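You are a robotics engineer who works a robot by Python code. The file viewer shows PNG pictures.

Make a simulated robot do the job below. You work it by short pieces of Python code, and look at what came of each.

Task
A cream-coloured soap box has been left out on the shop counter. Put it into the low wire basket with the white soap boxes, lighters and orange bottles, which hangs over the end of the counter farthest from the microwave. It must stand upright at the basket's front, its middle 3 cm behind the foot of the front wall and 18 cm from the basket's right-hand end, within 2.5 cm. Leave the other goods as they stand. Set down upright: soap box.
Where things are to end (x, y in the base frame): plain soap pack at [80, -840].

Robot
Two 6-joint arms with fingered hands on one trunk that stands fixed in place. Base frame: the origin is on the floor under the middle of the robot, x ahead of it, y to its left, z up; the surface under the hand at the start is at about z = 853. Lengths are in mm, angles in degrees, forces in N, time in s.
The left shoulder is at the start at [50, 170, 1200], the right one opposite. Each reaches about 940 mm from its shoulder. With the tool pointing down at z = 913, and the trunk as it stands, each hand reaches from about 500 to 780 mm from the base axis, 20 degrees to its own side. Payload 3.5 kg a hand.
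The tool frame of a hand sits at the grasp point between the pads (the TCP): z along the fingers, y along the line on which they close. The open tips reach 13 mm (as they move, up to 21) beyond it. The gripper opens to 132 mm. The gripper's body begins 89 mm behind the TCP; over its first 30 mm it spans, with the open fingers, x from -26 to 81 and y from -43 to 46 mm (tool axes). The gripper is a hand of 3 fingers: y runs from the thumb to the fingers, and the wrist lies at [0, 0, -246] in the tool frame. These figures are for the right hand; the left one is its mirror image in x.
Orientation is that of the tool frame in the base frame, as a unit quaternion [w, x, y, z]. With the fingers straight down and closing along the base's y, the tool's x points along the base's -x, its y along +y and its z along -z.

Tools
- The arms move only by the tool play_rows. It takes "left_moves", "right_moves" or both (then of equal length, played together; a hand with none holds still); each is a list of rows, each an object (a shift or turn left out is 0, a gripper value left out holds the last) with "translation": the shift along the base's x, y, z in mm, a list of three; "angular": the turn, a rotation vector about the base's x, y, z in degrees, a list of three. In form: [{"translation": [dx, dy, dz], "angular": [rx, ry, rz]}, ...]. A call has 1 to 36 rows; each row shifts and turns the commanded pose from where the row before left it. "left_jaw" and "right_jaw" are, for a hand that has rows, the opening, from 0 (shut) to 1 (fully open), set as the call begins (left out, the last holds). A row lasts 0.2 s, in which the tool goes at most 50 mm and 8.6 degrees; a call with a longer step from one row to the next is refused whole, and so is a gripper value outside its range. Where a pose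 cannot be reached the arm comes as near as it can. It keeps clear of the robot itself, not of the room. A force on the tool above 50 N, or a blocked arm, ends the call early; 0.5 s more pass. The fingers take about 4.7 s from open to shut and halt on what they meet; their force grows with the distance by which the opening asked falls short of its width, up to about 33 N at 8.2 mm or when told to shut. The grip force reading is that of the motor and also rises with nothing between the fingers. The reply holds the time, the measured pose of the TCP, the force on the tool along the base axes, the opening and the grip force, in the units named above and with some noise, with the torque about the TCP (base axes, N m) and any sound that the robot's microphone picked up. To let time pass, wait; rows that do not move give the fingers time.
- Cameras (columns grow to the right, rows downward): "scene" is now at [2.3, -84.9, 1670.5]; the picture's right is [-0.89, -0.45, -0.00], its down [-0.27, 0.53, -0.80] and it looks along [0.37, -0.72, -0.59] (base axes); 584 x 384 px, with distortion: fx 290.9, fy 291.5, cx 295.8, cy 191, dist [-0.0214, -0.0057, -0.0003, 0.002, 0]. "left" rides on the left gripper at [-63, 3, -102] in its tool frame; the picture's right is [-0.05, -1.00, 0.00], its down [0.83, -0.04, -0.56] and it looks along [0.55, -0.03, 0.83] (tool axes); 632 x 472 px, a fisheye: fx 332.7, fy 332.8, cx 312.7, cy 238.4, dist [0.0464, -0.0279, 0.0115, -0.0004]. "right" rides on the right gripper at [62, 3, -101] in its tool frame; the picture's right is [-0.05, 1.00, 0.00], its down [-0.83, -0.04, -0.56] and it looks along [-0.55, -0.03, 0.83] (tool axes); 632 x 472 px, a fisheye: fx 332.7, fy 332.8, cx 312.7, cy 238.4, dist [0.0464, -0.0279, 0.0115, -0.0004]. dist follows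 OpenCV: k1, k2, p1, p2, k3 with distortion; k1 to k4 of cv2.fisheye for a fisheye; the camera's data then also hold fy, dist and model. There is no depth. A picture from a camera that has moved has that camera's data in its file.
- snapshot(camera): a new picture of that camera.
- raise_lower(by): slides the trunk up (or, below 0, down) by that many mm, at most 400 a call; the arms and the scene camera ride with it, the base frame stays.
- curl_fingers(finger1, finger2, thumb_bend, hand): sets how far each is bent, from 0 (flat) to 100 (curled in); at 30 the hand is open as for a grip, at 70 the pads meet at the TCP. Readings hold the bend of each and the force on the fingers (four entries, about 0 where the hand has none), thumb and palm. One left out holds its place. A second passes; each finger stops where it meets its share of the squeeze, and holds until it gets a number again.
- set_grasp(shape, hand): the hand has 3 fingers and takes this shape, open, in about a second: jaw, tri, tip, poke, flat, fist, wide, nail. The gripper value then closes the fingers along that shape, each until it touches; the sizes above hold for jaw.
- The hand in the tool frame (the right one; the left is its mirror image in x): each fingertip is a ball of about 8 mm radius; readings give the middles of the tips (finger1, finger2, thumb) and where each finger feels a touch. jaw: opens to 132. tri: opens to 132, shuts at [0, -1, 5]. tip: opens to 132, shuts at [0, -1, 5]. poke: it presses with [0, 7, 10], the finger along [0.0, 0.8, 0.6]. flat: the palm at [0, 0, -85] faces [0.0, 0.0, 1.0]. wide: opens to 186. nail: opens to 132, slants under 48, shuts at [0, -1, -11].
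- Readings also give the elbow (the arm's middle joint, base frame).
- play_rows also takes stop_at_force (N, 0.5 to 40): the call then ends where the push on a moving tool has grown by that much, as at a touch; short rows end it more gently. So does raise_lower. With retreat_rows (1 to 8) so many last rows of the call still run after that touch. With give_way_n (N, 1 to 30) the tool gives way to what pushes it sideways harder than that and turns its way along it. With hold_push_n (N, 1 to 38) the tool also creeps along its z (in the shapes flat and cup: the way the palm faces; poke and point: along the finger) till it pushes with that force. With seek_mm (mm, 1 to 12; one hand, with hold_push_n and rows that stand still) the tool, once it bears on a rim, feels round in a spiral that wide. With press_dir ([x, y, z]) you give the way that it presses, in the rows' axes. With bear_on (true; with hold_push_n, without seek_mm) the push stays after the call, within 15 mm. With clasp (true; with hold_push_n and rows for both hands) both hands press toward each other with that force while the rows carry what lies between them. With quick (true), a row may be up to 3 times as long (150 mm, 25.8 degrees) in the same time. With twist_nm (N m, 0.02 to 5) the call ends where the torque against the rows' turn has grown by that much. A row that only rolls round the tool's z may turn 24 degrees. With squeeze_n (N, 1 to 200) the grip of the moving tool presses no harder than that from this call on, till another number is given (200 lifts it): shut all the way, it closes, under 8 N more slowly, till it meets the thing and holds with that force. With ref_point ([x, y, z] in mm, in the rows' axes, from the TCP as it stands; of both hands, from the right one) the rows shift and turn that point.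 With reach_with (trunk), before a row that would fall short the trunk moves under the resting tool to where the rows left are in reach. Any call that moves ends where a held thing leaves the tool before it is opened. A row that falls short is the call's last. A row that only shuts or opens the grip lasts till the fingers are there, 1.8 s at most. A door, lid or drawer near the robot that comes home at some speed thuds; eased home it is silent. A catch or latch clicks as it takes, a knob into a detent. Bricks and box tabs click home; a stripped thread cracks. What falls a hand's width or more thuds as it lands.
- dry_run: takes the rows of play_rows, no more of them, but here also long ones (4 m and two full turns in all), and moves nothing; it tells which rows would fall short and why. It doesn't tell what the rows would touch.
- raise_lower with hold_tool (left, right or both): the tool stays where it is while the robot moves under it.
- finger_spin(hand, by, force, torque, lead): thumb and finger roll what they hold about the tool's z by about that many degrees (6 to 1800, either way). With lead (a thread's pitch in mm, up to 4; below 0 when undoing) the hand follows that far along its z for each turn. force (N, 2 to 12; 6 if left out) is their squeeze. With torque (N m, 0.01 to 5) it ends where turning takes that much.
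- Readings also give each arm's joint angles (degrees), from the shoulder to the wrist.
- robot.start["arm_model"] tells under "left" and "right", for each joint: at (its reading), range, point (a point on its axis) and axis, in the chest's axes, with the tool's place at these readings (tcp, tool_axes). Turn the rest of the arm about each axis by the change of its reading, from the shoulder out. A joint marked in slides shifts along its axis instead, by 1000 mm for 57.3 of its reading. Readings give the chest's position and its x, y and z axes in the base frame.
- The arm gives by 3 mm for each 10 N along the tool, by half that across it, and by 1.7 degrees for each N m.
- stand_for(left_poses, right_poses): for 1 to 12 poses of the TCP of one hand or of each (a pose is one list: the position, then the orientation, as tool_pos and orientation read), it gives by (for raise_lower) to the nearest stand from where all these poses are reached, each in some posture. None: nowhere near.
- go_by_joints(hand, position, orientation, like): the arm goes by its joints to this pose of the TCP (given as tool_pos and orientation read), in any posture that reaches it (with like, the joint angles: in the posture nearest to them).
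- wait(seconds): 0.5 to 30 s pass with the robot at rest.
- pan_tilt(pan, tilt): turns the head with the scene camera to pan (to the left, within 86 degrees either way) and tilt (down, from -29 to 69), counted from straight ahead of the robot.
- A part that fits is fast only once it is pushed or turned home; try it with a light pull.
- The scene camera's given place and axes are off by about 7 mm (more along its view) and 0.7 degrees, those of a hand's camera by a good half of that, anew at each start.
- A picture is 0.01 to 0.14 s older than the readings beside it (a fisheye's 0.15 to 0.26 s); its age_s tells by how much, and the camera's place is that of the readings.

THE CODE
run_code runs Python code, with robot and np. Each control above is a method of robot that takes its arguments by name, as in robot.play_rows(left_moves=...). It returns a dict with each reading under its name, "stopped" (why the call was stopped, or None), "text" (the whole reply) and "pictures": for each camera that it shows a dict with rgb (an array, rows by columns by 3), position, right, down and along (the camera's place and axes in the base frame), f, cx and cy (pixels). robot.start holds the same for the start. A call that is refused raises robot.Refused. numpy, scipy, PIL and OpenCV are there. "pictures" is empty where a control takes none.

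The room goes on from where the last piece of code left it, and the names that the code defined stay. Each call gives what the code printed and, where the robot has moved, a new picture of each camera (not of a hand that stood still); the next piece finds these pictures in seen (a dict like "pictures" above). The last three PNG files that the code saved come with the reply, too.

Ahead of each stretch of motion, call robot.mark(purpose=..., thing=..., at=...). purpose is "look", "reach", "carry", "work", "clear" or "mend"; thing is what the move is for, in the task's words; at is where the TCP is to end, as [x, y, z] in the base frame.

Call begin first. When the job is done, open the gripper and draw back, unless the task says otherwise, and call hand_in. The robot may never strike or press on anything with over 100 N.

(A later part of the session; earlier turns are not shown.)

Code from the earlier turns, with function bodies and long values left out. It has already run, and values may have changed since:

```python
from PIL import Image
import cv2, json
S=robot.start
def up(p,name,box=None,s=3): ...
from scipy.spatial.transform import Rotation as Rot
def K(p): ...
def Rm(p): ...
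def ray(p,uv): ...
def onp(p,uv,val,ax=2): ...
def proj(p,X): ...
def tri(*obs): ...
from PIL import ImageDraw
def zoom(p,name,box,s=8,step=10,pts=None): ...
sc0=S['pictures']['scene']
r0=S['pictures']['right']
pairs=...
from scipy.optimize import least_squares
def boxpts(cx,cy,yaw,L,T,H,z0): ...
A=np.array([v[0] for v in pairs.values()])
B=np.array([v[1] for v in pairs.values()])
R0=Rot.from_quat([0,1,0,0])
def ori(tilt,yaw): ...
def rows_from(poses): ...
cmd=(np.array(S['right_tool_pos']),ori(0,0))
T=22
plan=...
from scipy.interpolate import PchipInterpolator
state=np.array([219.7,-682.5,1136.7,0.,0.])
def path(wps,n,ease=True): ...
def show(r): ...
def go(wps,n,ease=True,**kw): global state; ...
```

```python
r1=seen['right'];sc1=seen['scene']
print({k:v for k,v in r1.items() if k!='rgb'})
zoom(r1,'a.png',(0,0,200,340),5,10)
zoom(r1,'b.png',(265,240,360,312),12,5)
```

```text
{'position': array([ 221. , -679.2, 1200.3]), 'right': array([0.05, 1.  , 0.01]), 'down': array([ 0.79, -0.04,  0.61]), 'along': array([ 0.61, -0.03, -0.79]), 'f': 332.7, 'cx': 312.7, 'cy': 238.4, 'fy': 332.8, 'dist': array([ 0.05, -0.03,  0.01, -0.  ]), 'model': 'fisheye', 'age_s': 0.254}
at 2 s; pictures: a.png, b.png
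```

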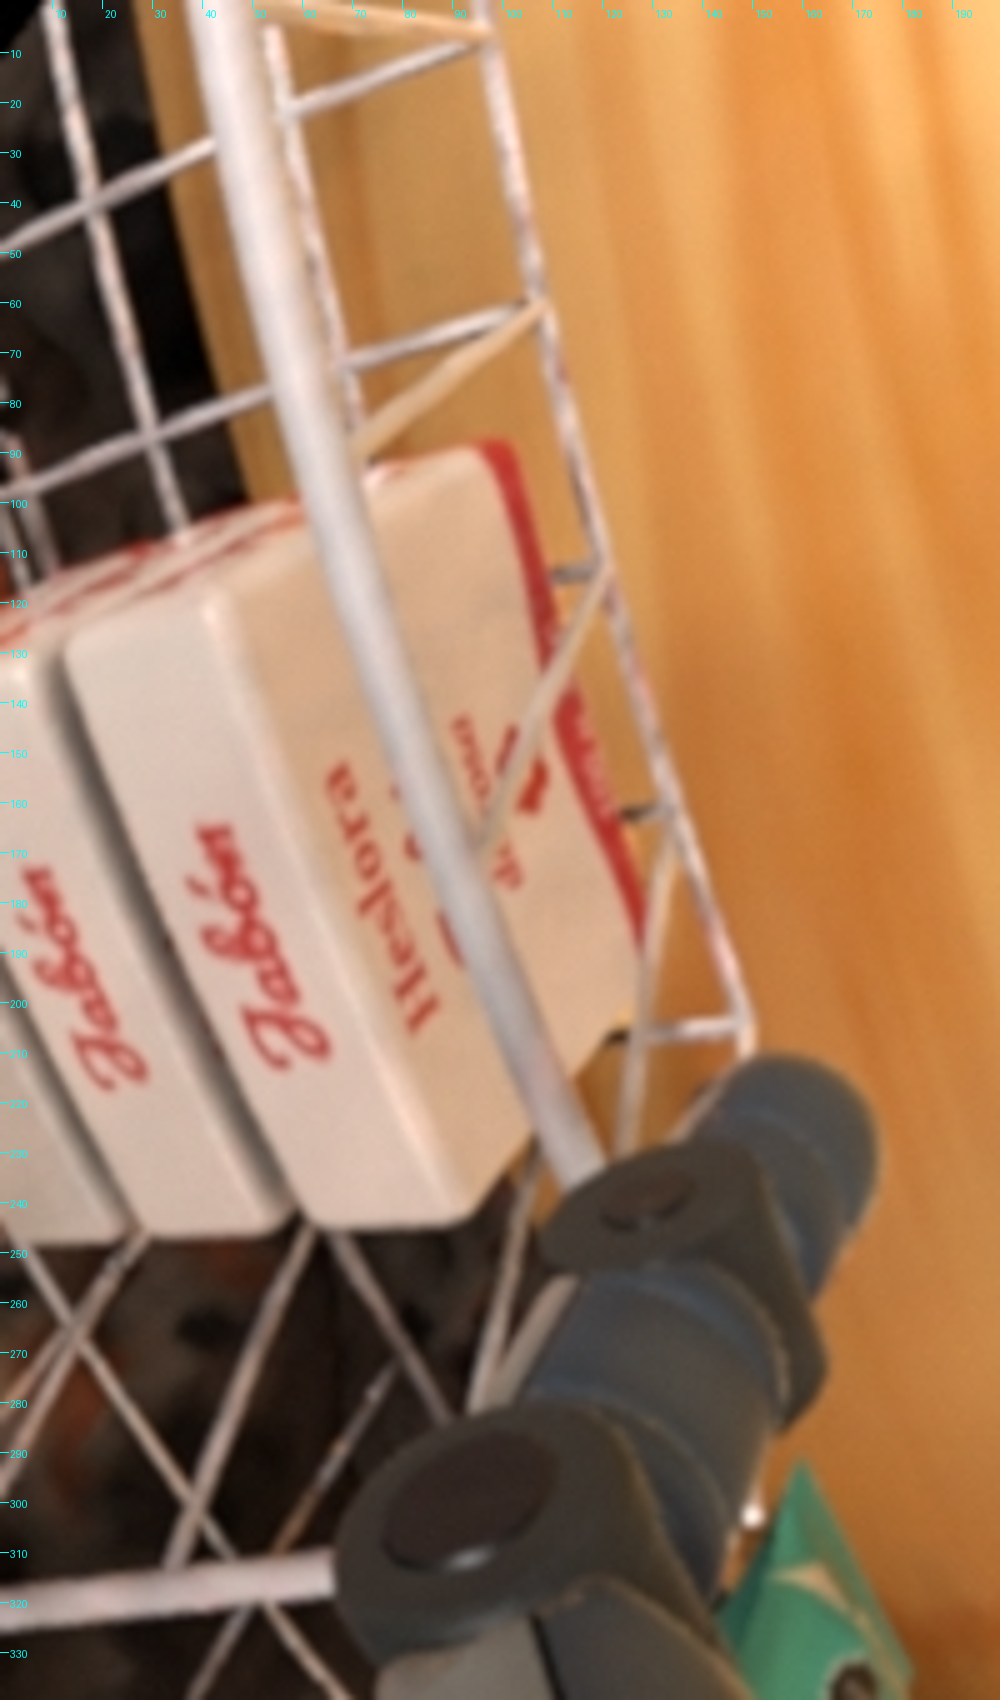

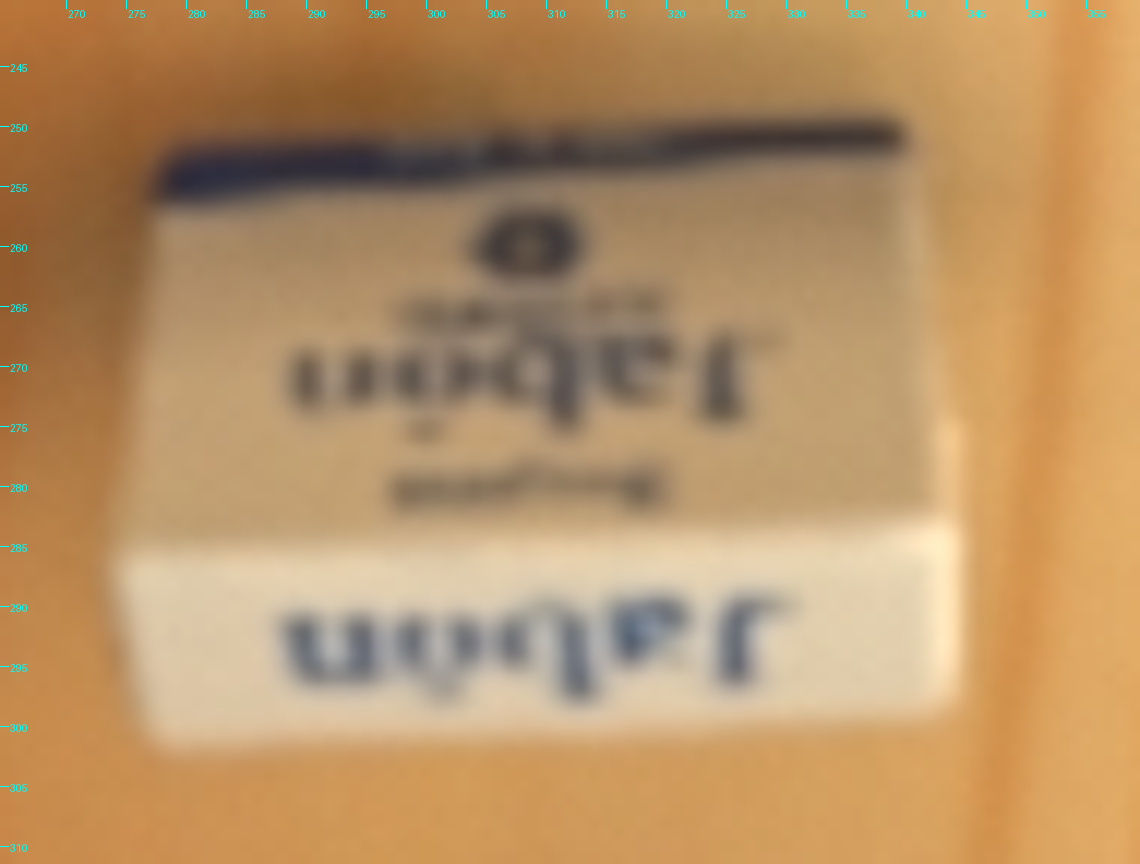

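```python
for n,a,b in [('foot1',(143,101),(97,7.5)),('foot2',(153,146),(108,60.5)),('foot3',(163,187),(120.5,113)),('foot4',(173.5,224.5),(134,161)),('footc',(184,257),(148.5,204.5)),
 ('floor',(106.5,108.5),(56.5,21.5)),('floor',(70,117),(18,40)),('floor',(82,158),(30,86.5)),('floor',(117.5,151),(68.5,72)),
 ('wb top',(110,202),(43,118)),('wb top b',(83,205),(13,127)),('wb bot',(146,166.5),(101,87.5)),('siderim',(52,353),(33,316))]:
    print(n,tri((r0,a),(r1,b)))
for z in (1050,1060,1070,1080):
    print(z,[onp(r0,u,z).round(0) for u in [(100,0),(117,100),(143,200),(191,338)]],[onp(r1,u,z).round(0) for u in [(44,0),(66.5,100),(101,200),(114,232)]],onp(r0,(52,353),z).round(),onp(r1,(33,317),z).round())
C=np.array([(340,249),(277.5,251.8),(344.7,282.7),(273.8,286),(344,299),(277,302.3)])
def res(q):
    P=boxpts(*q[:7]); return np.r_[(proj(r0,P)-B).ravel(),(proj(r1,P)-C).ravel(),.5*(proj(sc0,P)+q[7:9]-A).ravel()]
r=least_squares(res,[525,-700,0,88,27,58,853,0,0]);print(r.x.round(1),np.abs(r.fun).max().round(2))
```

```text
foot1 (array([ 188.5, -823.1,  976.6]), [0.5, 0.5])
foot2 (array([ 228.5, -822. ,  978.3]), [0.7, 0.7])
foot3 (array([ 269.6, -824.7,  974.7]), [0.5, 0.5])
foot4 (array([ 309.7, -824.6,  975.7]), [0.4, 0.4])
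footc (array([ 353.1, -827.3,  971.1]), [0.1, 0.1])
floor (array([ 187.8, -858.4,  980.1]), [0.7, 0.7])
floor (array([ 187.7, -904.5,  976.9]), [0.3, 0.3])
floor (array([ 228. , -900.7,  981. ]), [0.4, 0.4])
floor (array([ 227.9, -859.3,  978.6]), [0.7, 0.7])
wb top (array([ 246.1, -832.3, 1046.9]), [0.7, 0.7])
wb top b (array([ 244.8, -856.4, 1050.1]), [0.4, 0.4])
wb bot (array([ 246.8, -834.7,  976.9]), [0.9, 0.9])
siderim (array([  546.5, -1150.6,   965.1]), [14.2, 14.2])
1050 [array([ 112., -802., 1050.]), array([ 176., -802., 1050.]), array([ 246., -802., 1050.]), array([ 390., -807., 1050.])] [array([ 185., -806., 1050.]), array([ 239., -807., 1050.]), array([ 301., -808., 1050.]), array([ 325., -809., 1050.])] [  441. -1025.  1050.] [ 419. -963. 1050.]
1060 [array([ 115., -795., 1060.]), array([ 175., -796., 1060.]), array([ 241., -796., 1060.]), array([ 377., -800., 1060.])] [array([ 187., -798., 1060.]), array([ 238., -799., 1060.]), array([ 296., -799., 1060.]), array([ 318., -800., 1060.])] [  426. -1007.  1060.] [ 406. -944. 1060.]
1070 [array([ 117., -789., 1070.]), array([ 174., -789., 1070.]), array([ 237., -790., 1070.]), array([ 365., -793., 1070.])] [array([ 190., -789., 1070.]), array([ 237., -790., 1070.]), array([ 291., -791., 1070.]), array([ 311., -791., 1070.])] [ 411. -989. 1070.] [ 392. -925. 1070.]
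1080 [array([ 119., -783., 1080.]), array([ 173., -783., 1080.]), array([ 232., -783., 1080.]), array([ 353., -787., 1080.])] [array([ 192., -781., 1080.]), array([ 236., -782., 1080.]), array([ 285., -782., 1080.]), array([ 304., -783., 1080.])] [ 396. -971. 1080.] [ 379. -906. 1080.]
[ 548.3 -699.8    0.5   91.8   31.9   69.1  826.3    4.2    0.6] 1.29
at 2 s; pictures: none, as the robot has not moved
```

```python
def avg(cam,n=6):
    L=[robot.snapshot(camera=cam)['pictures'][cam] for _ in range(n)]
    p=dict(L[0]);p['rgb']=np.mean([q['rgb'] for q in L],0).round().astype(np.uint8)
    for k in('position','right','down','along'): p[k]=np.mean([q[k] for q in L],0)
    print(cam,p['position'],np.std([q['position'] for q in L],0),np.degrees(np.std([q['along'] for q in L],0)))
    return p
sc1=avg('scene');r1b=avg('right')
zoom(sc1,'a.png',(340,40,480,265),7,10)
zoom(r1b,'b.png',(265,240,360,312),12,5)
o,v=ray(sc0,(331,119));w=np.array([219.5,-682.5,1383.5]);print('wrist radius',np.linalg.norm(np.cross(w-o,v)),proj(sc0,w))
# rectify wall plane
def rect(p,name,f,us,vs):
    U,V=np.meshgrid(us,vs);X=f(U.ravel(),V.ravel());uv=proj(p,X).astype(np.float32).reshape(len(vs),len(us),2)
    im=Image.fromarray(cv2.remap(p['rgb'],uv[...,0],uv[...,1],cv2.INTER_CUBIC));d=ImageDraw.Draw(im)
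    for i,u in enumerate(us):
        if abs(u/50-round(u/50))<1e-6: d.line([(i,0),(i,10)],fill='cyan');d.text((i+2,10),str(int(u)),fill='cyan')
    for i,u in enumerate(vs):
        if abs(u/50-round(u/50))<1e-6: d.line([(0,i),(10,i)],fill='cyan');d.text((12,i-4),str(int(u)),fill='cyan')
    im.save(name)
rect(sc1,'c.png',lambda u,v:np.c_[u,np.full_like(u,-1060),v],np.arange(750,-450,-1.),np.arange(1600,750,-1.))
```

```text
scene [   2.3  -84.9 1670.5] [0. 0. 0.] [0. 0. 0.]
right [ 221.  -679.2 1200.3] [0. 0. 0.] [0. 0. 0.]
wrist radius 22.317160028087326 [[329.38 128.75]]
at 2 s; pictures: a.png, b.png, c.png
```

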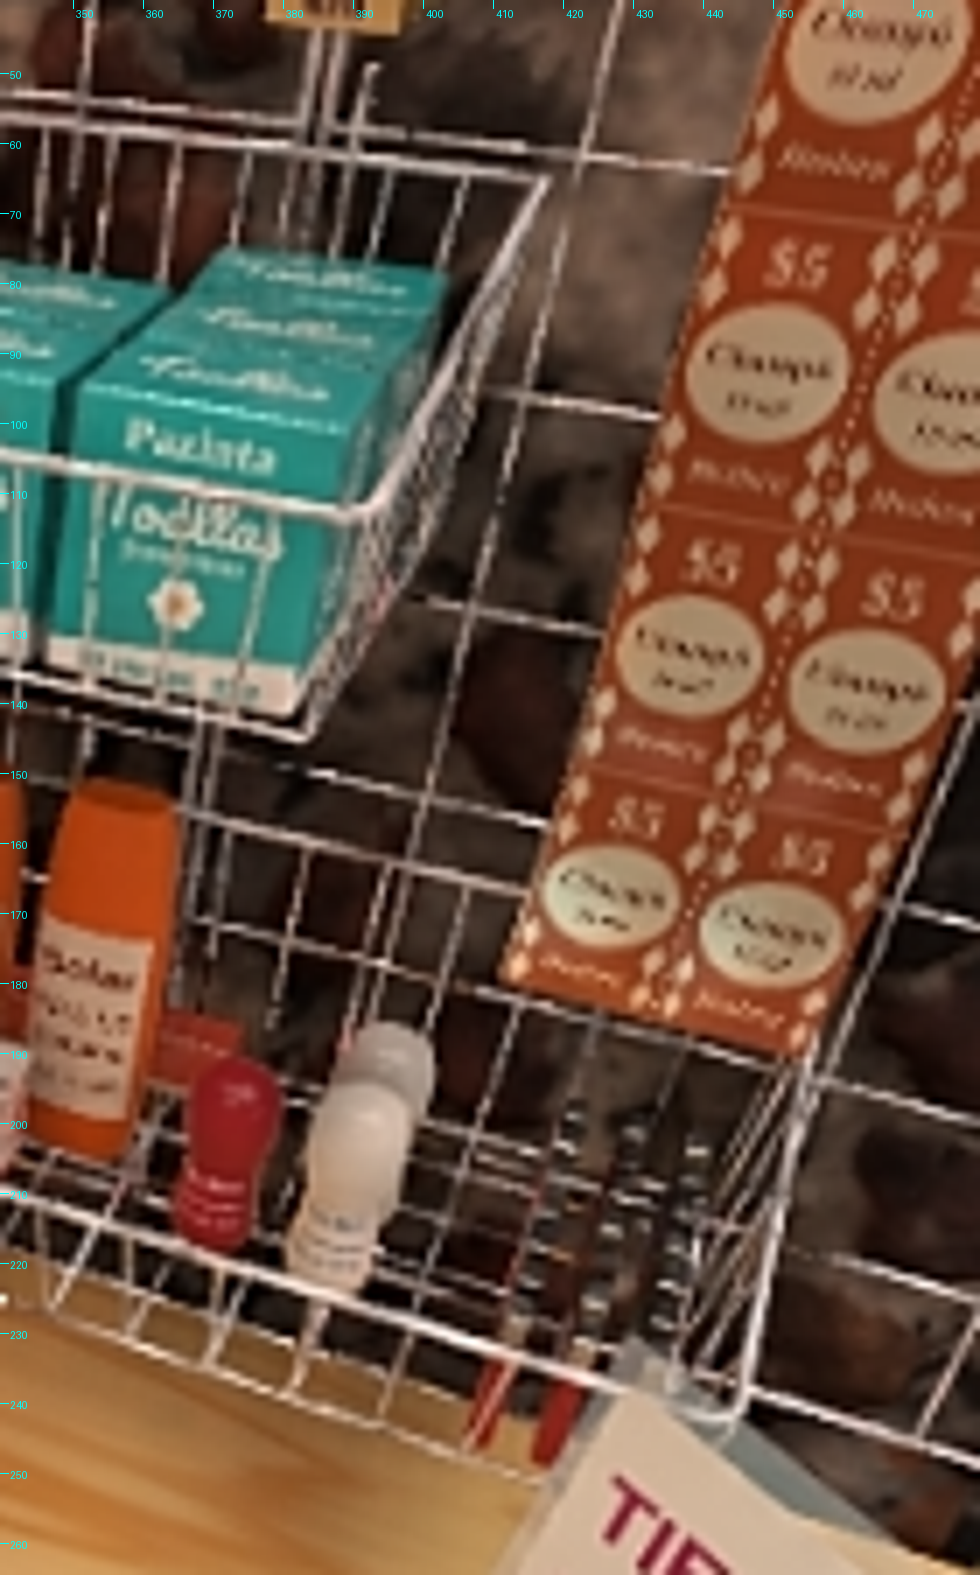

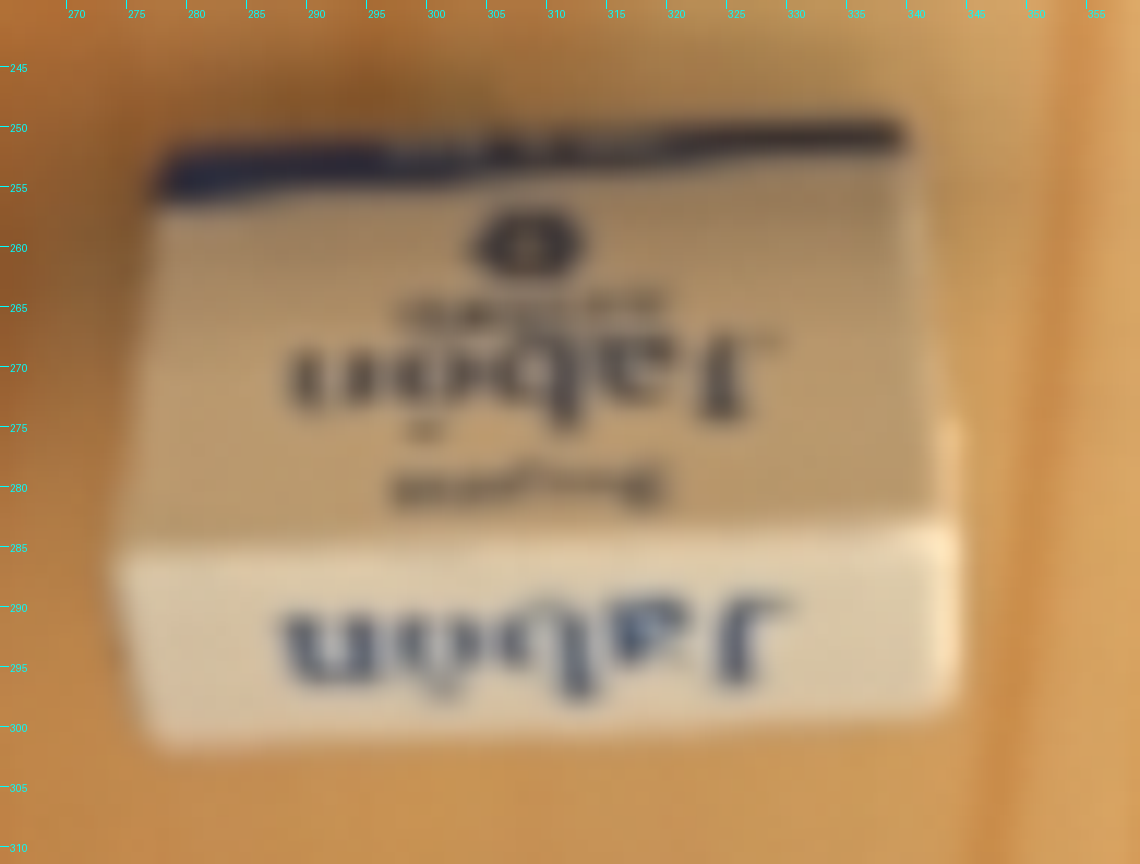

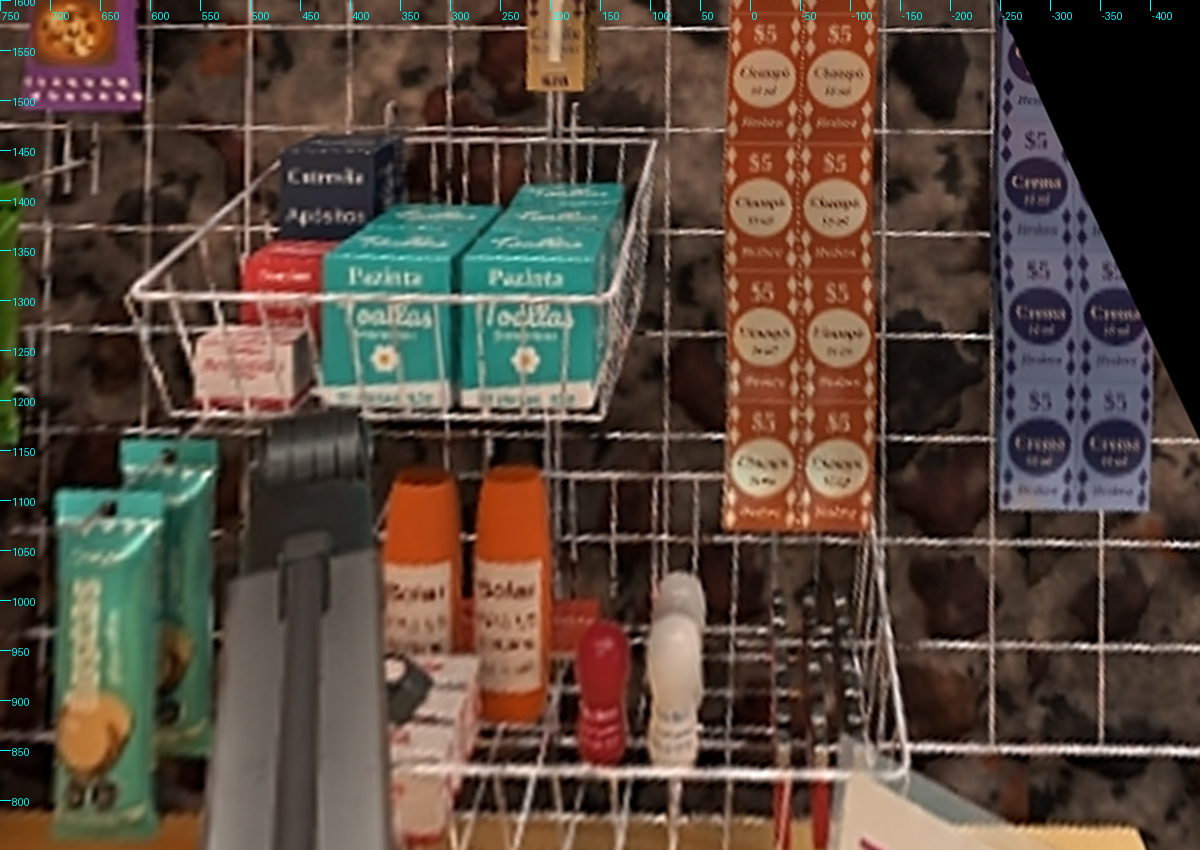

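```python
r=go([[400,-686,1050,12,0],[500,-699,972,20,0]],10)
r2=avg('right');sc2=avg('scene')
up(r2,'a.png',None,2)
zoom(sc2,'b.png',(280,135,470,265),8,10)
```

```text
stopped None {'clock': 4.7, 'right_tool_pos': [499.8, -697.8, 973.5], 'right_orientation': [0.17, -0.001, 0.985, 0.0], 'right_wrist_force': [-0.3, -0.1, 0.0], 'right_ft_torque': [0.04, -0.03, 0.03], 'right_opening': 111.9, 'right_grip_force': 0.1, 'right_shape': 'jaw', 'right_bend': [36.0, 36.0, 37.0], 'right_finger forces': [0.0, 0.1, 0.0, 0.0, 0.0, 0.0], 'right_fingertips': [[11.1, 64.8, 5.3], [-12.1, 64.2, 5.3], [0.9, -66.4, 3.7]], 'right_joint angles': [55.1, 90.7, 0.0, 12.8, 16.3, -79.6, -146.6], 'right_elbow': [359.7, -615.1, 1206.5], 'chest position': [-0.9, -1.3, 1198.7]}
right [ 407.1 -694.8 1050.8] [0. 0. 0.] [0. 0. 0.]
scene [   2.6  -85.  1670.5] [0. 0. 0.] [0. 0. 0.]
at 5 s; pictures: scene, right, a.png, b.png
```

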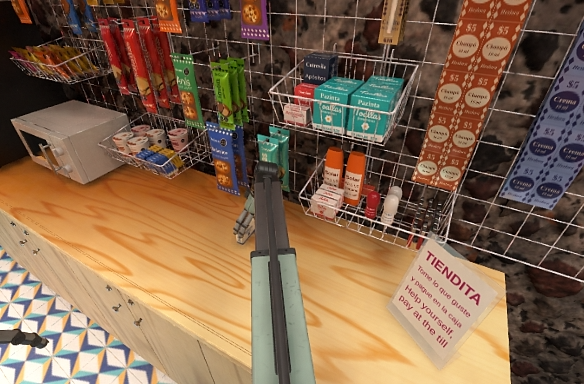

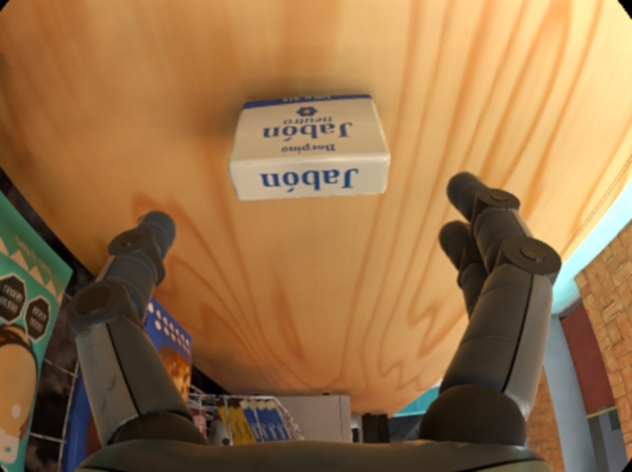

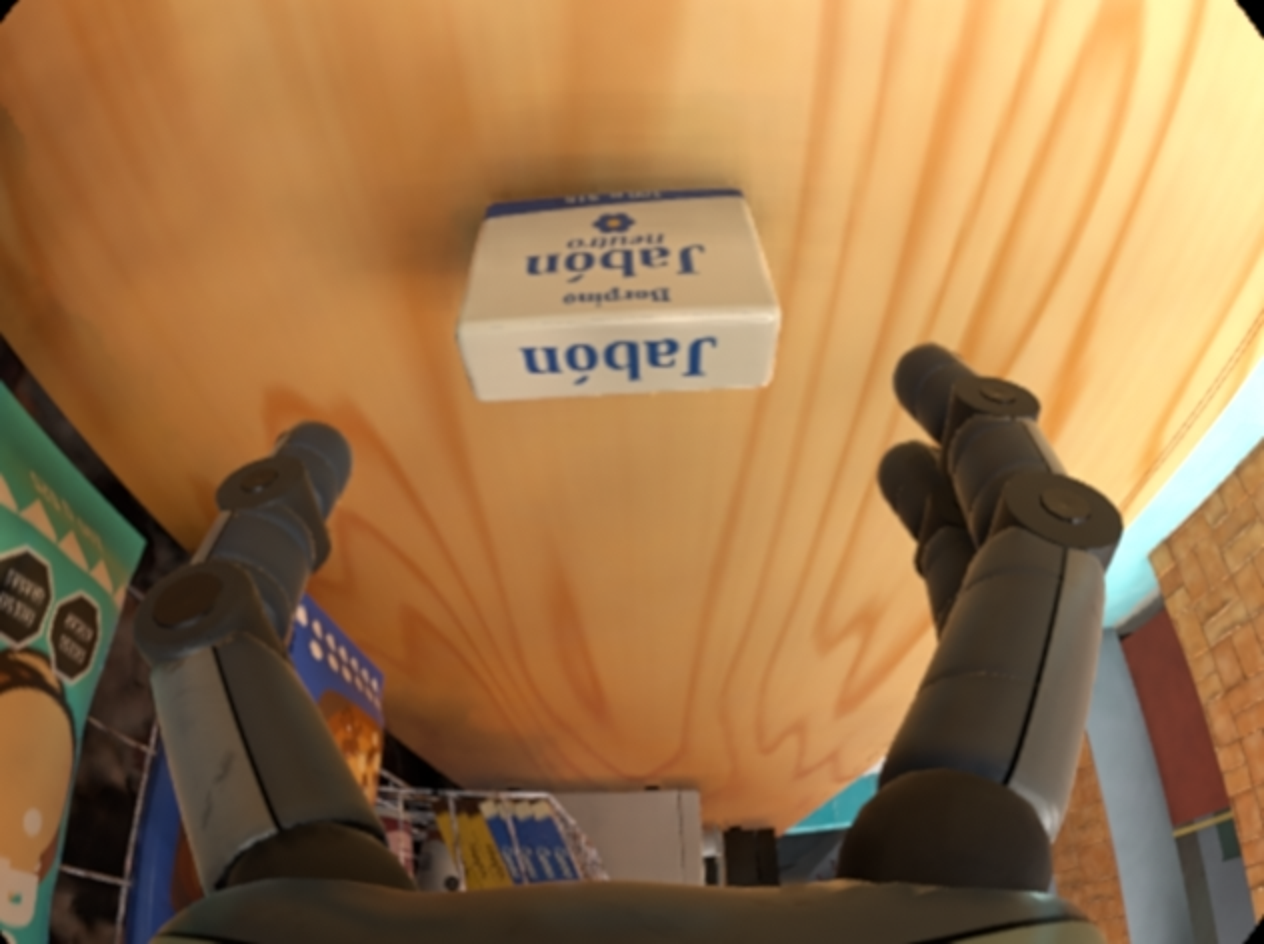

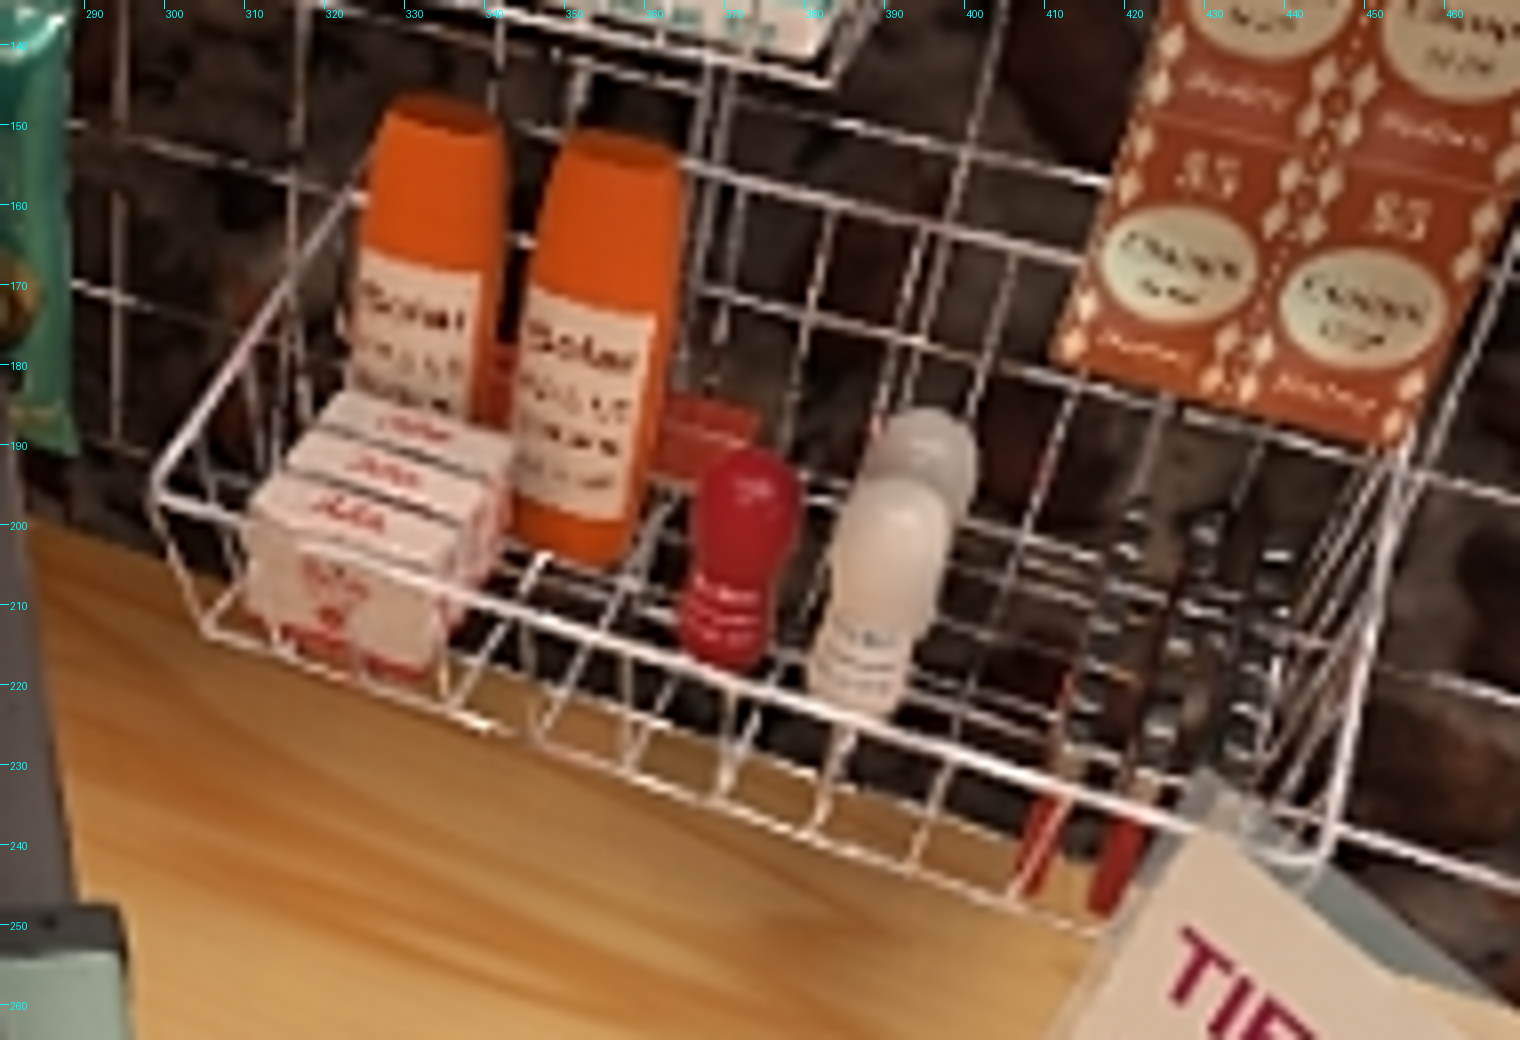

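```python
rd2=r
def toolpose(rd):
    q=rd['right_orientation'];return np.array(rd['right_tool_pos']),Rot.from_quat([q[1],q[2],q[3],q[0]])
p,R=toolpose(rd2);tips=p+R.apply(rd2['right_fingertips']);print(proj(r2,tips), R.inv().apply(r2['position']-p))
zoom(r2,'a.png',(220,85,400,210),8,10)
zoom(r2,'b.png',(425,160,505,270),10,5,tips)
zoom(r2,'c.png',(115,195,195,275),10,5,tips)
```

```text
[[480.01 181.93]
 [468.03 232.71]
 [149.03 222.14]] [  61.42    3.16 -103.9 ]
at 5 s; pictures: a.png, b.png, c.png
```

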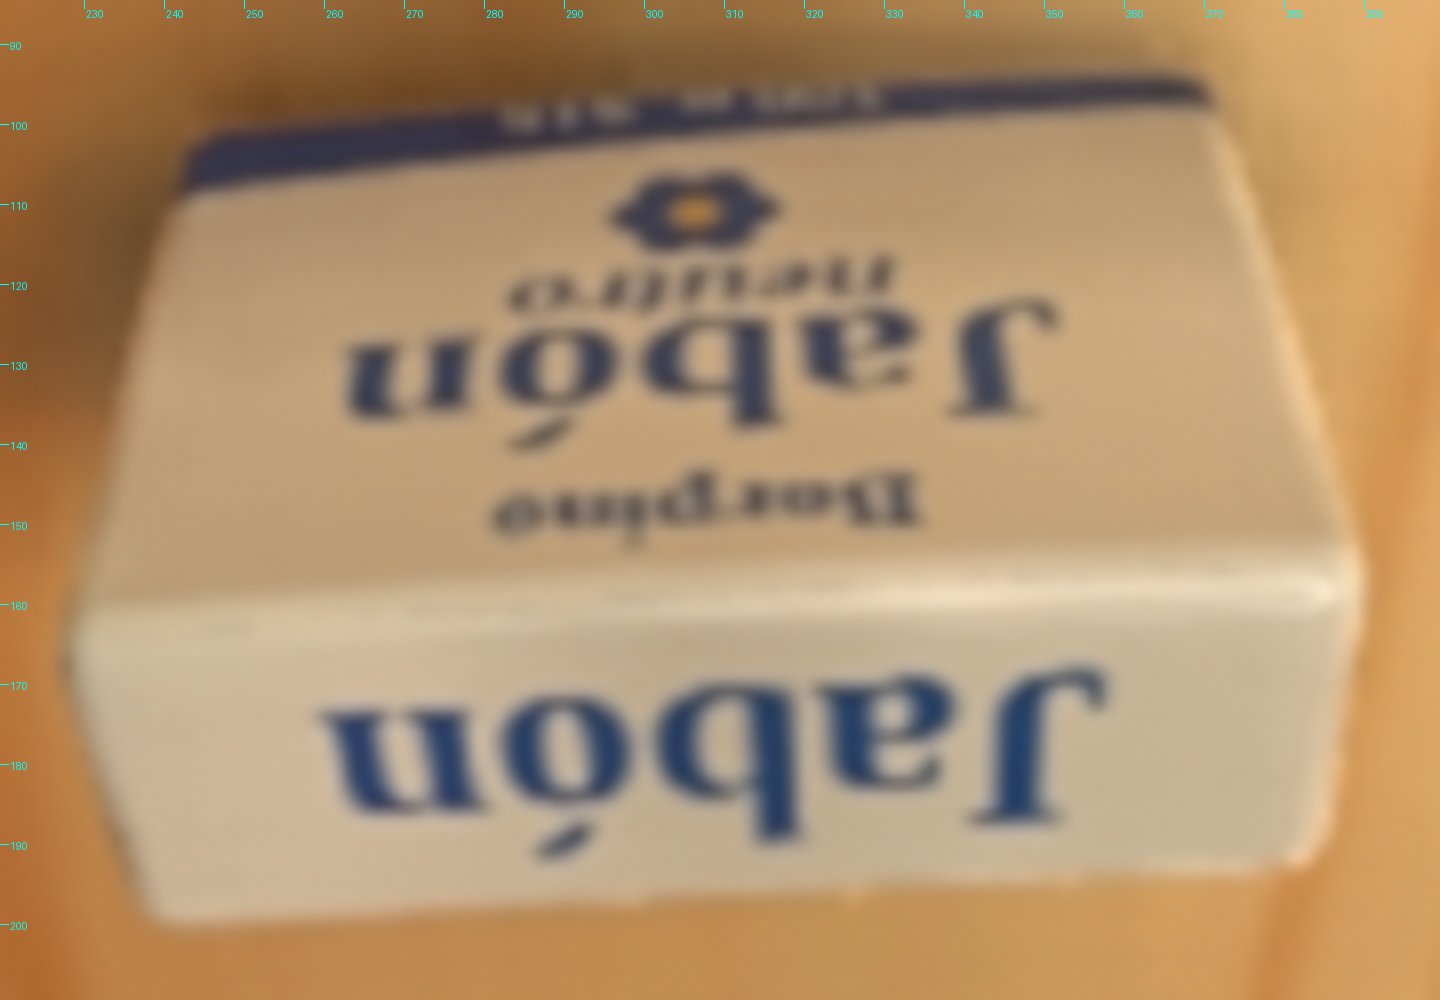

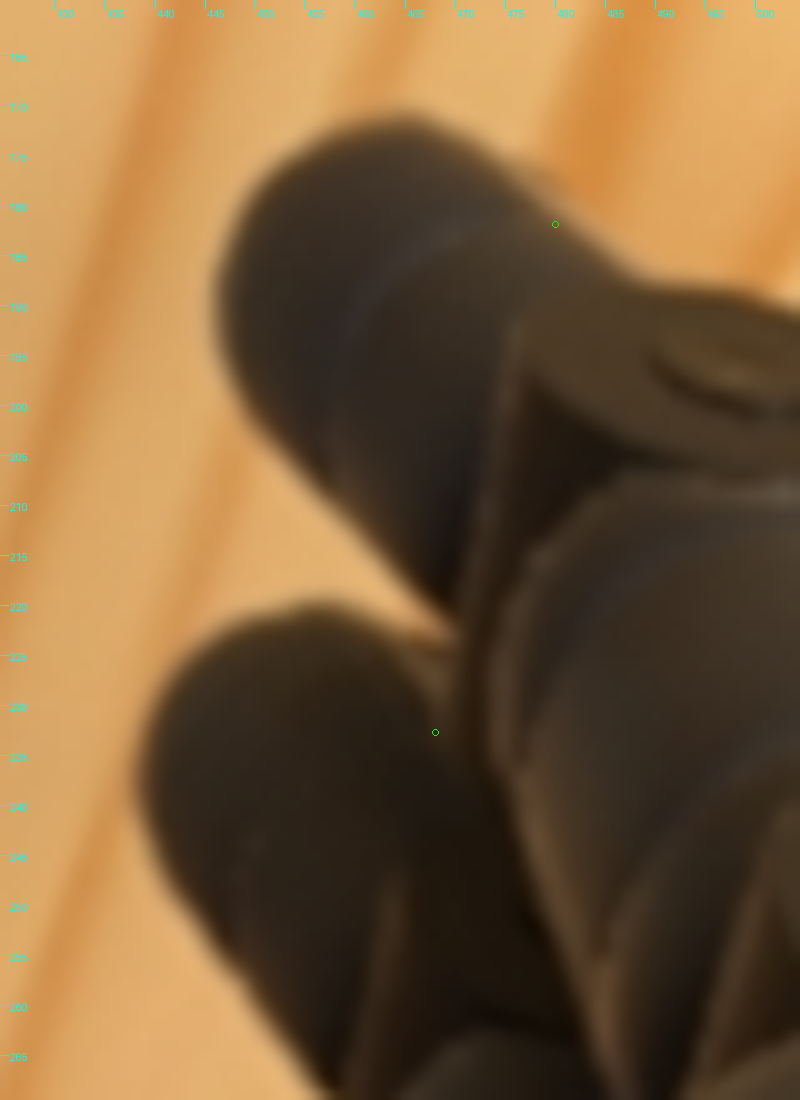

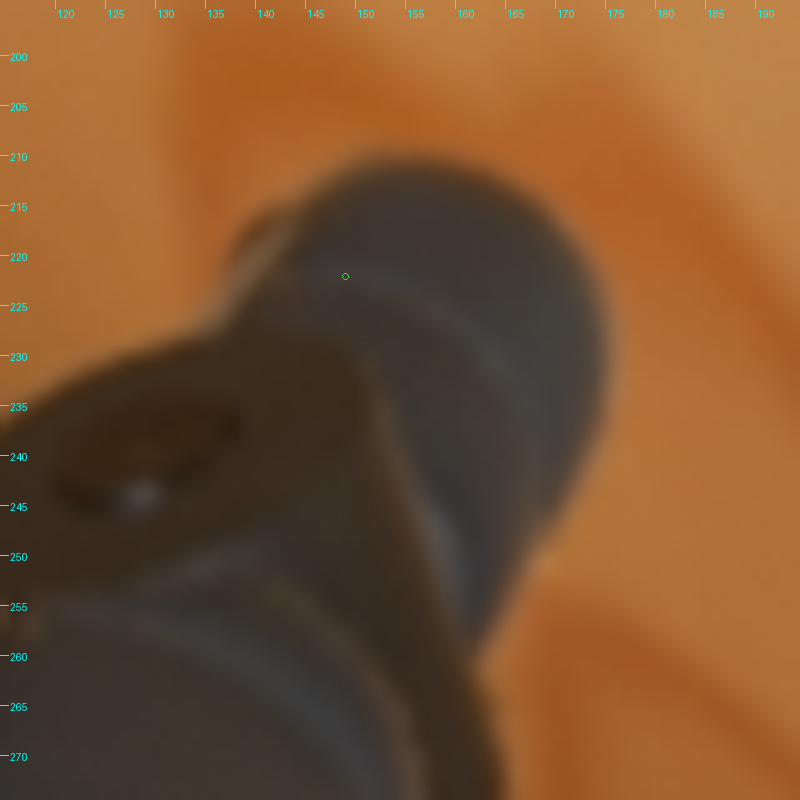

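```python
D=np.array([(370,92.8),(244,101),(391,156),(226.5,165),(384.5,193),(238.5,201)])
def adj(p,e):
    q=dict(p);R=Rm(p);q['position']=np.array(p['position'])+R@e[:3];R=R@Rot.from_rotvec(e[3:6],degrees=True).as_matrix()
    q['right'],q['down'],q['along']=R.T;return q
free=[[('r0',(143,101)),('r1',(97,7.5)),('s',(346,226.5))],[('r0',(153,146)),('r1',(108,60.5)),('s',(335.3,223))],[('r0',(184,257)),('r1',(148.5,204.5)),('s',(305.3,213.3))],
[('r0',(135,53)),('s',(357.3,230.5))],[('r0',(128,8)),('s',(369,234.7))],
[('r0',(163,187)),('r1',(120.5,113))],[('r0',(173.5,224.5)),('r1',(134,161))],[('r0',(70,117)),('r1',(18,40))],[('r0',(82,158)),('r1',(30,86.5))],
[('r0',(191,339)),('s',(299,196))],
[('r0',(312.2,296.7)),('r1',(308.5,259.8)),('r2',(306.3,110.8))],[('r0',(305,310)),('r1',(300,275.2)),('r2',(287,138.8))],[('r0',(305,329.6)),('r1',(301.5,297)),('r2',(290,191.3))]]
tipobs=np.array([(466,191),(456.5,238.5),(156,230)])
def BA(wt,wz):
    cams={'r0':r0,'r1':r1,'r2':r2,'s':sc2}
    X0=np.array([tri(*[(cams[c],u) for c,u in f])[0] for f in free])
    def res(q):
        cs={k:adj(v,q[13:19] if k=='s' else q[7:13]) for k,v in cams.items()}
        P=boxpts(*q[:7]);X=q[19:].reshape(-1,3)
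        o=[(proj(cs[c],P)-U).ravel()/0.8 for c,U in(('r0',B),('r1',C),('r2',D),('s',A))]
        for f,x in zip(free,X):
            for c,u in f:o.append((proj(cs[c],x)[0]-u)/0.6)
        o+=[wt*(proj(cs['r2'],tips)-tipobs).ravel(),q[7:13]/[3,3,5,.4,.4,.4],q[13:19]/[5,5,9,.6,.6,.6],[(q[6]-853)*wz]]
        return np.concatenate(o)
    s=least_squares(res,np.r_[525,-700,0,88,29,64,853,np.zeros(12),X0.ravel()])
    print(wt,wz,'cost',round(s.cost,1),'box',s.x[:7],'hand',s.x[7:13],'scene',s.x[13:19]);return s.x
for wt,wz in((0,0),(0,.5),(.5,0),(.5,.5)): q=BA(wt,wz)
print(q[19:].reshape(-1,3))
```

```text
0 0 cost 49.4 box [ 530.77 -700.66    0.54   88.49   29.28   68.45  850.41] hand [ 0.24  1.17 -8.32 -0.25 -0.21 -0.02] scene [ 0.17 -2.59 -7.83  0.67 -0.16 -0.11]
0 0.5 cost 49.6 box [ 529.98 -700.53    0.54   88.15   29.17   68.2   852.54] hand [ 0.36  2.12 -9.22 -0.22 -0.22 -0.02] scene [ 0.13 -2.77 -7.01  0.72 -0.15 -0.12]
0.5 0 cost 51.0 box [ 527.74 -698.64    0.48   88.75   29.32   68.81  846.95] hand [ 1.88 -2.81 -9.35 -0.15 -0.17  0.04] scene [  0.79  -2.05 -11.37   0.5   -0.07  -0.14]
0.5 0.5 cost 52.8 box [ 525.51 -698.64    0.5    87.64   29.03   67.75  850.59] hand [ 1.83 -2.73 -9.95 -0.2  -0.18  0.01] scene [ 0.77 -1.99 -8.31  0.53 -0.02 -0.08]
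[[ 181.16 -820.04  985.64]
 [ 220.72 -819.14  987.11]
 [ 342.46 -823.13  983.26]
 [ 140.62 -819.49  986.92]
 [ 101.56 -822.93  981.09]
 [ 261.59 -822.07  983.45]
 [ 301.34 -821.98  984.79]
 [ 180.09 -901.74  985.04]
 [ 220.15 -898.04  989.31]
 [ 348.22 -786.55 1086.39]
 [ 511.44 -699.31  869.95]
 [ 512.09 -710.4   898.21]
 [ 549.86 -712.16  903.44]]
at 5 s; pictures: none, as the robot has not moved
```

```python
eh=q[7:13].copy();es=q[13:19].copy()
robot.mark(purpose='reach',thing='cream-coloured soap box',at=[524.5,-698.7,901])
r=go([[524.5,-698.7,901,20,0]],6);rd3=r
r3=avg('right',3)
zoom(r3,'a.png',(165,120,450,340),5,10,)
print(proj(adj(r3,eh),boxpts(*q[:7])))
```

```text
stopped None {'clock': 6.3, 'right_tool_pos': [526.6, -698.4, 900.9], 'right_orientation': [0.171, -0.001, 0.985, 0.0], 'right_wrist_force': [0.4, 0.2, 0.3], 'right_ft_torque': [0.02, 0.01, -0.02], 'right_opening': 111.9, 'right_grip_force': 0.0, 'right_shape': 'jaw', 'right_bend': [36.0, 36.0, 37.0], 'right_finger forces': [0.0, 0.1, 0.0, 0.0, 0.1, 0.0], 'right_fingertips': [[11.1, 64.8, 5.3], [-12.1, 64.2, 5.3], [0.9, -66.4, 3.7]], 'right_joint angles': [53.4, 84.3, 0.0, 13.7, 16.4, -72.9, -146.7], 'right_elbow': [382.0, -617.7, 1146.9], 'chest position': [-0.8, -1.3, 1198.7]}
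right [ 432.  -693.7  976. ] [0. 0. 0.] [0. 0. 0.]
[[395.81 123.49]
 [210.23 135.21]
 [432.62 241.79]
 [175.2  253.9 ]
 [415.69 283.79]
 [202.15 292.6 ]]
at 6 s; pictures: scene, right, a.png
```

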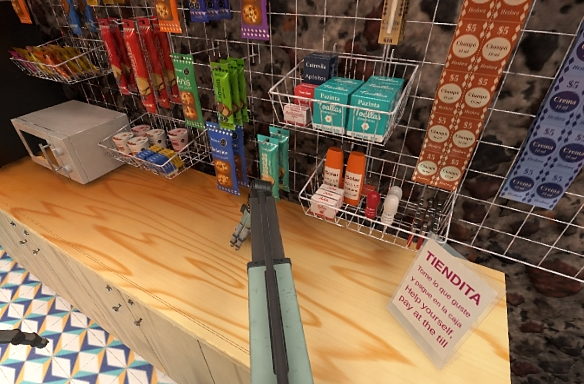

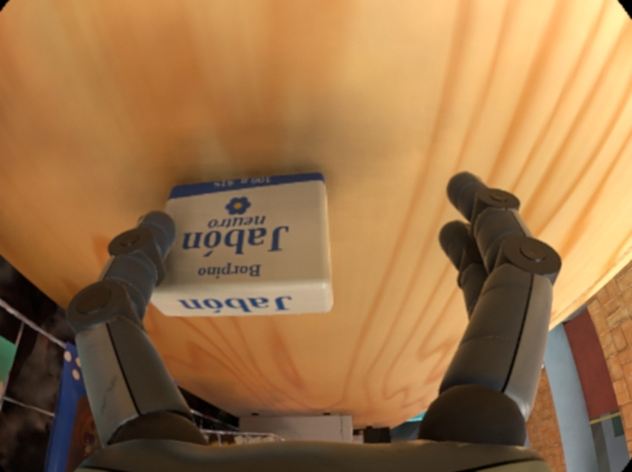

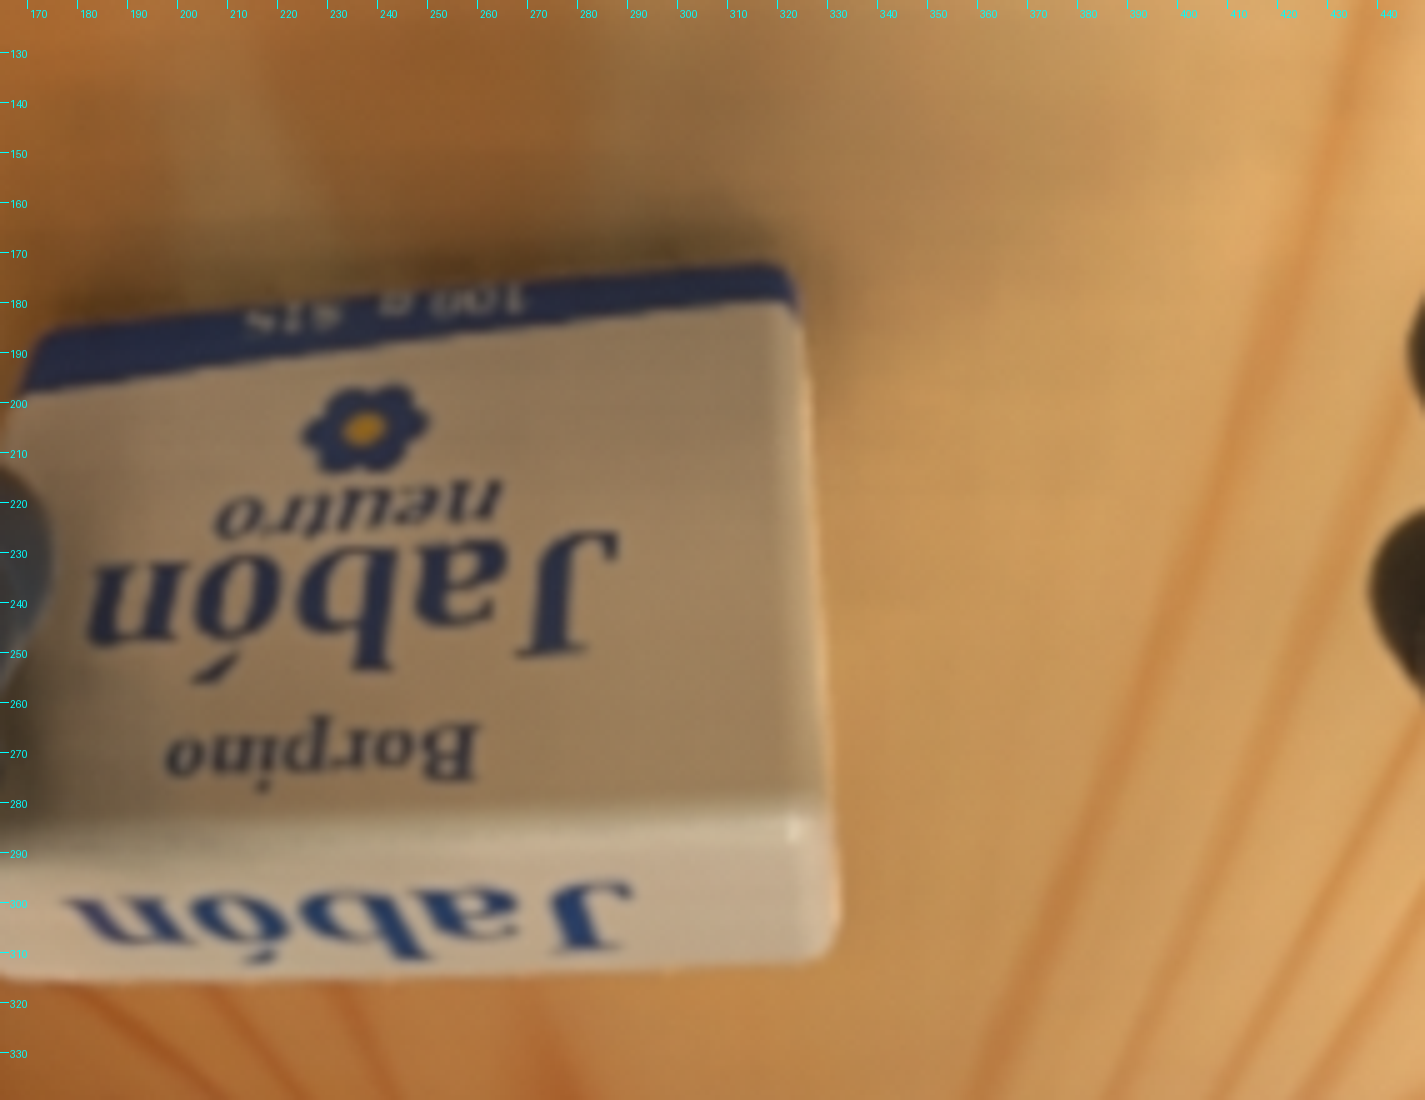

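```python
L_,T_,H_,Z0=q[3:7]
r3b=avg('right',3);print('image change',np.abs(r3b['rgb'].astype(float)-r3['rgb']).mean())
c3=adj(r3b,eh);c2=adj(r2,eh)
# front-face features in the box frame, from the earlier view
f2=[(306.3,110.8),(287,138.8),(344,136),(314.5,137.5),(298.7,152)]
f3=[(237.3,205),(208,253.5),(274.5,250),(239,253),(217,276.7)]
def RZ(a): return Rot.from_euler('z',a,degrees=True)
loc=[]
for u in f2:
    o,v=ray(c2,u);o=RZ(-q[2]).apply(o-[q[0],q[1],Z0]);v=RZ(-q[2]).apply(v);loc.append(o+v*(-T_/2-o[0])/v[0])
loc=np.array(loc);print(loc)
def res(w,z=None):
    z=Z0 if len(w)==3 else w[3]
    P=boxpts(w[0],w[1],w[2],L_,T_,H_,z)[[0,1,2,4]]
    return np.r_[(proj(c3,P)-[(322.5,171),(172.5,185),(332,284),(331.5,312)]).ravel()*.5,(proj(c3,RZ(w[2]).apply(loc)+[w[0],w[1],z])-f3).ravel()]
for x0 in([560,-730,0,850],[560,-730,0]):
    s=least_squares(res,x0);print(s.x,s.fun)
bx=s.x
zoom(c3,'a.png',(0,100,520,460),3,20,boxpts(*bx,L_,T_,H_,Z0))
sc3=avg('scene');zoom(adj(sc3,es),'b.png',(190,110,320,270),8,10,boxpts(*bx,L_,T_,H_,Z0))
c1=adj(r1,eh)
print('green pack corner',tri((c1,(160,291)),(c2,(73,269))),'blue',tri((c1,(211,356)),(c2,(153,297)),(c3,(67,341))))
```

```text
right [ 432.  -693.7  976. ] [0. 0. 0.] [0. 0. 0.]
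image change 1.9565789708932275
[[-14.51  -0.65  20.04]
 [-14.51 -11.7   48.99]
 [-14.51  20.67  49.29]
 [-14.51   3.95  49.39]
 [-14.51  -4.83  61.79]]
[ 558.81 -732.87    2.01  846.78] [ 0.32  0.04 -0.6   0.44 -1.41 -0.11  0.1   0.06 -0.02  0.03 -0.66  0.05
  0.88  0.07  0.27 -0.59  0.28  0.26]
[ 553.76 -731.27    2.61] [ 1.71 -1.5  -1.69 -0.13  0.58  0.74  2.15  1.34 -0.4  -1.23 -2.28  0.91
  2.07  0.37 -0.11  0.03 -1.03  2.14]
scene [   2.7  -85.  1670.5] [0. 0. 0.] [0. 0. 0.]
green pack corner (array([ 537.2, -884.3,  936.3]), [32.0, 32.0]) blue (array([ 609.7, -845.5,  941.8]), [14.6, 16.9, 25.2])
at 6 s; pictures: a.png, b.png
```

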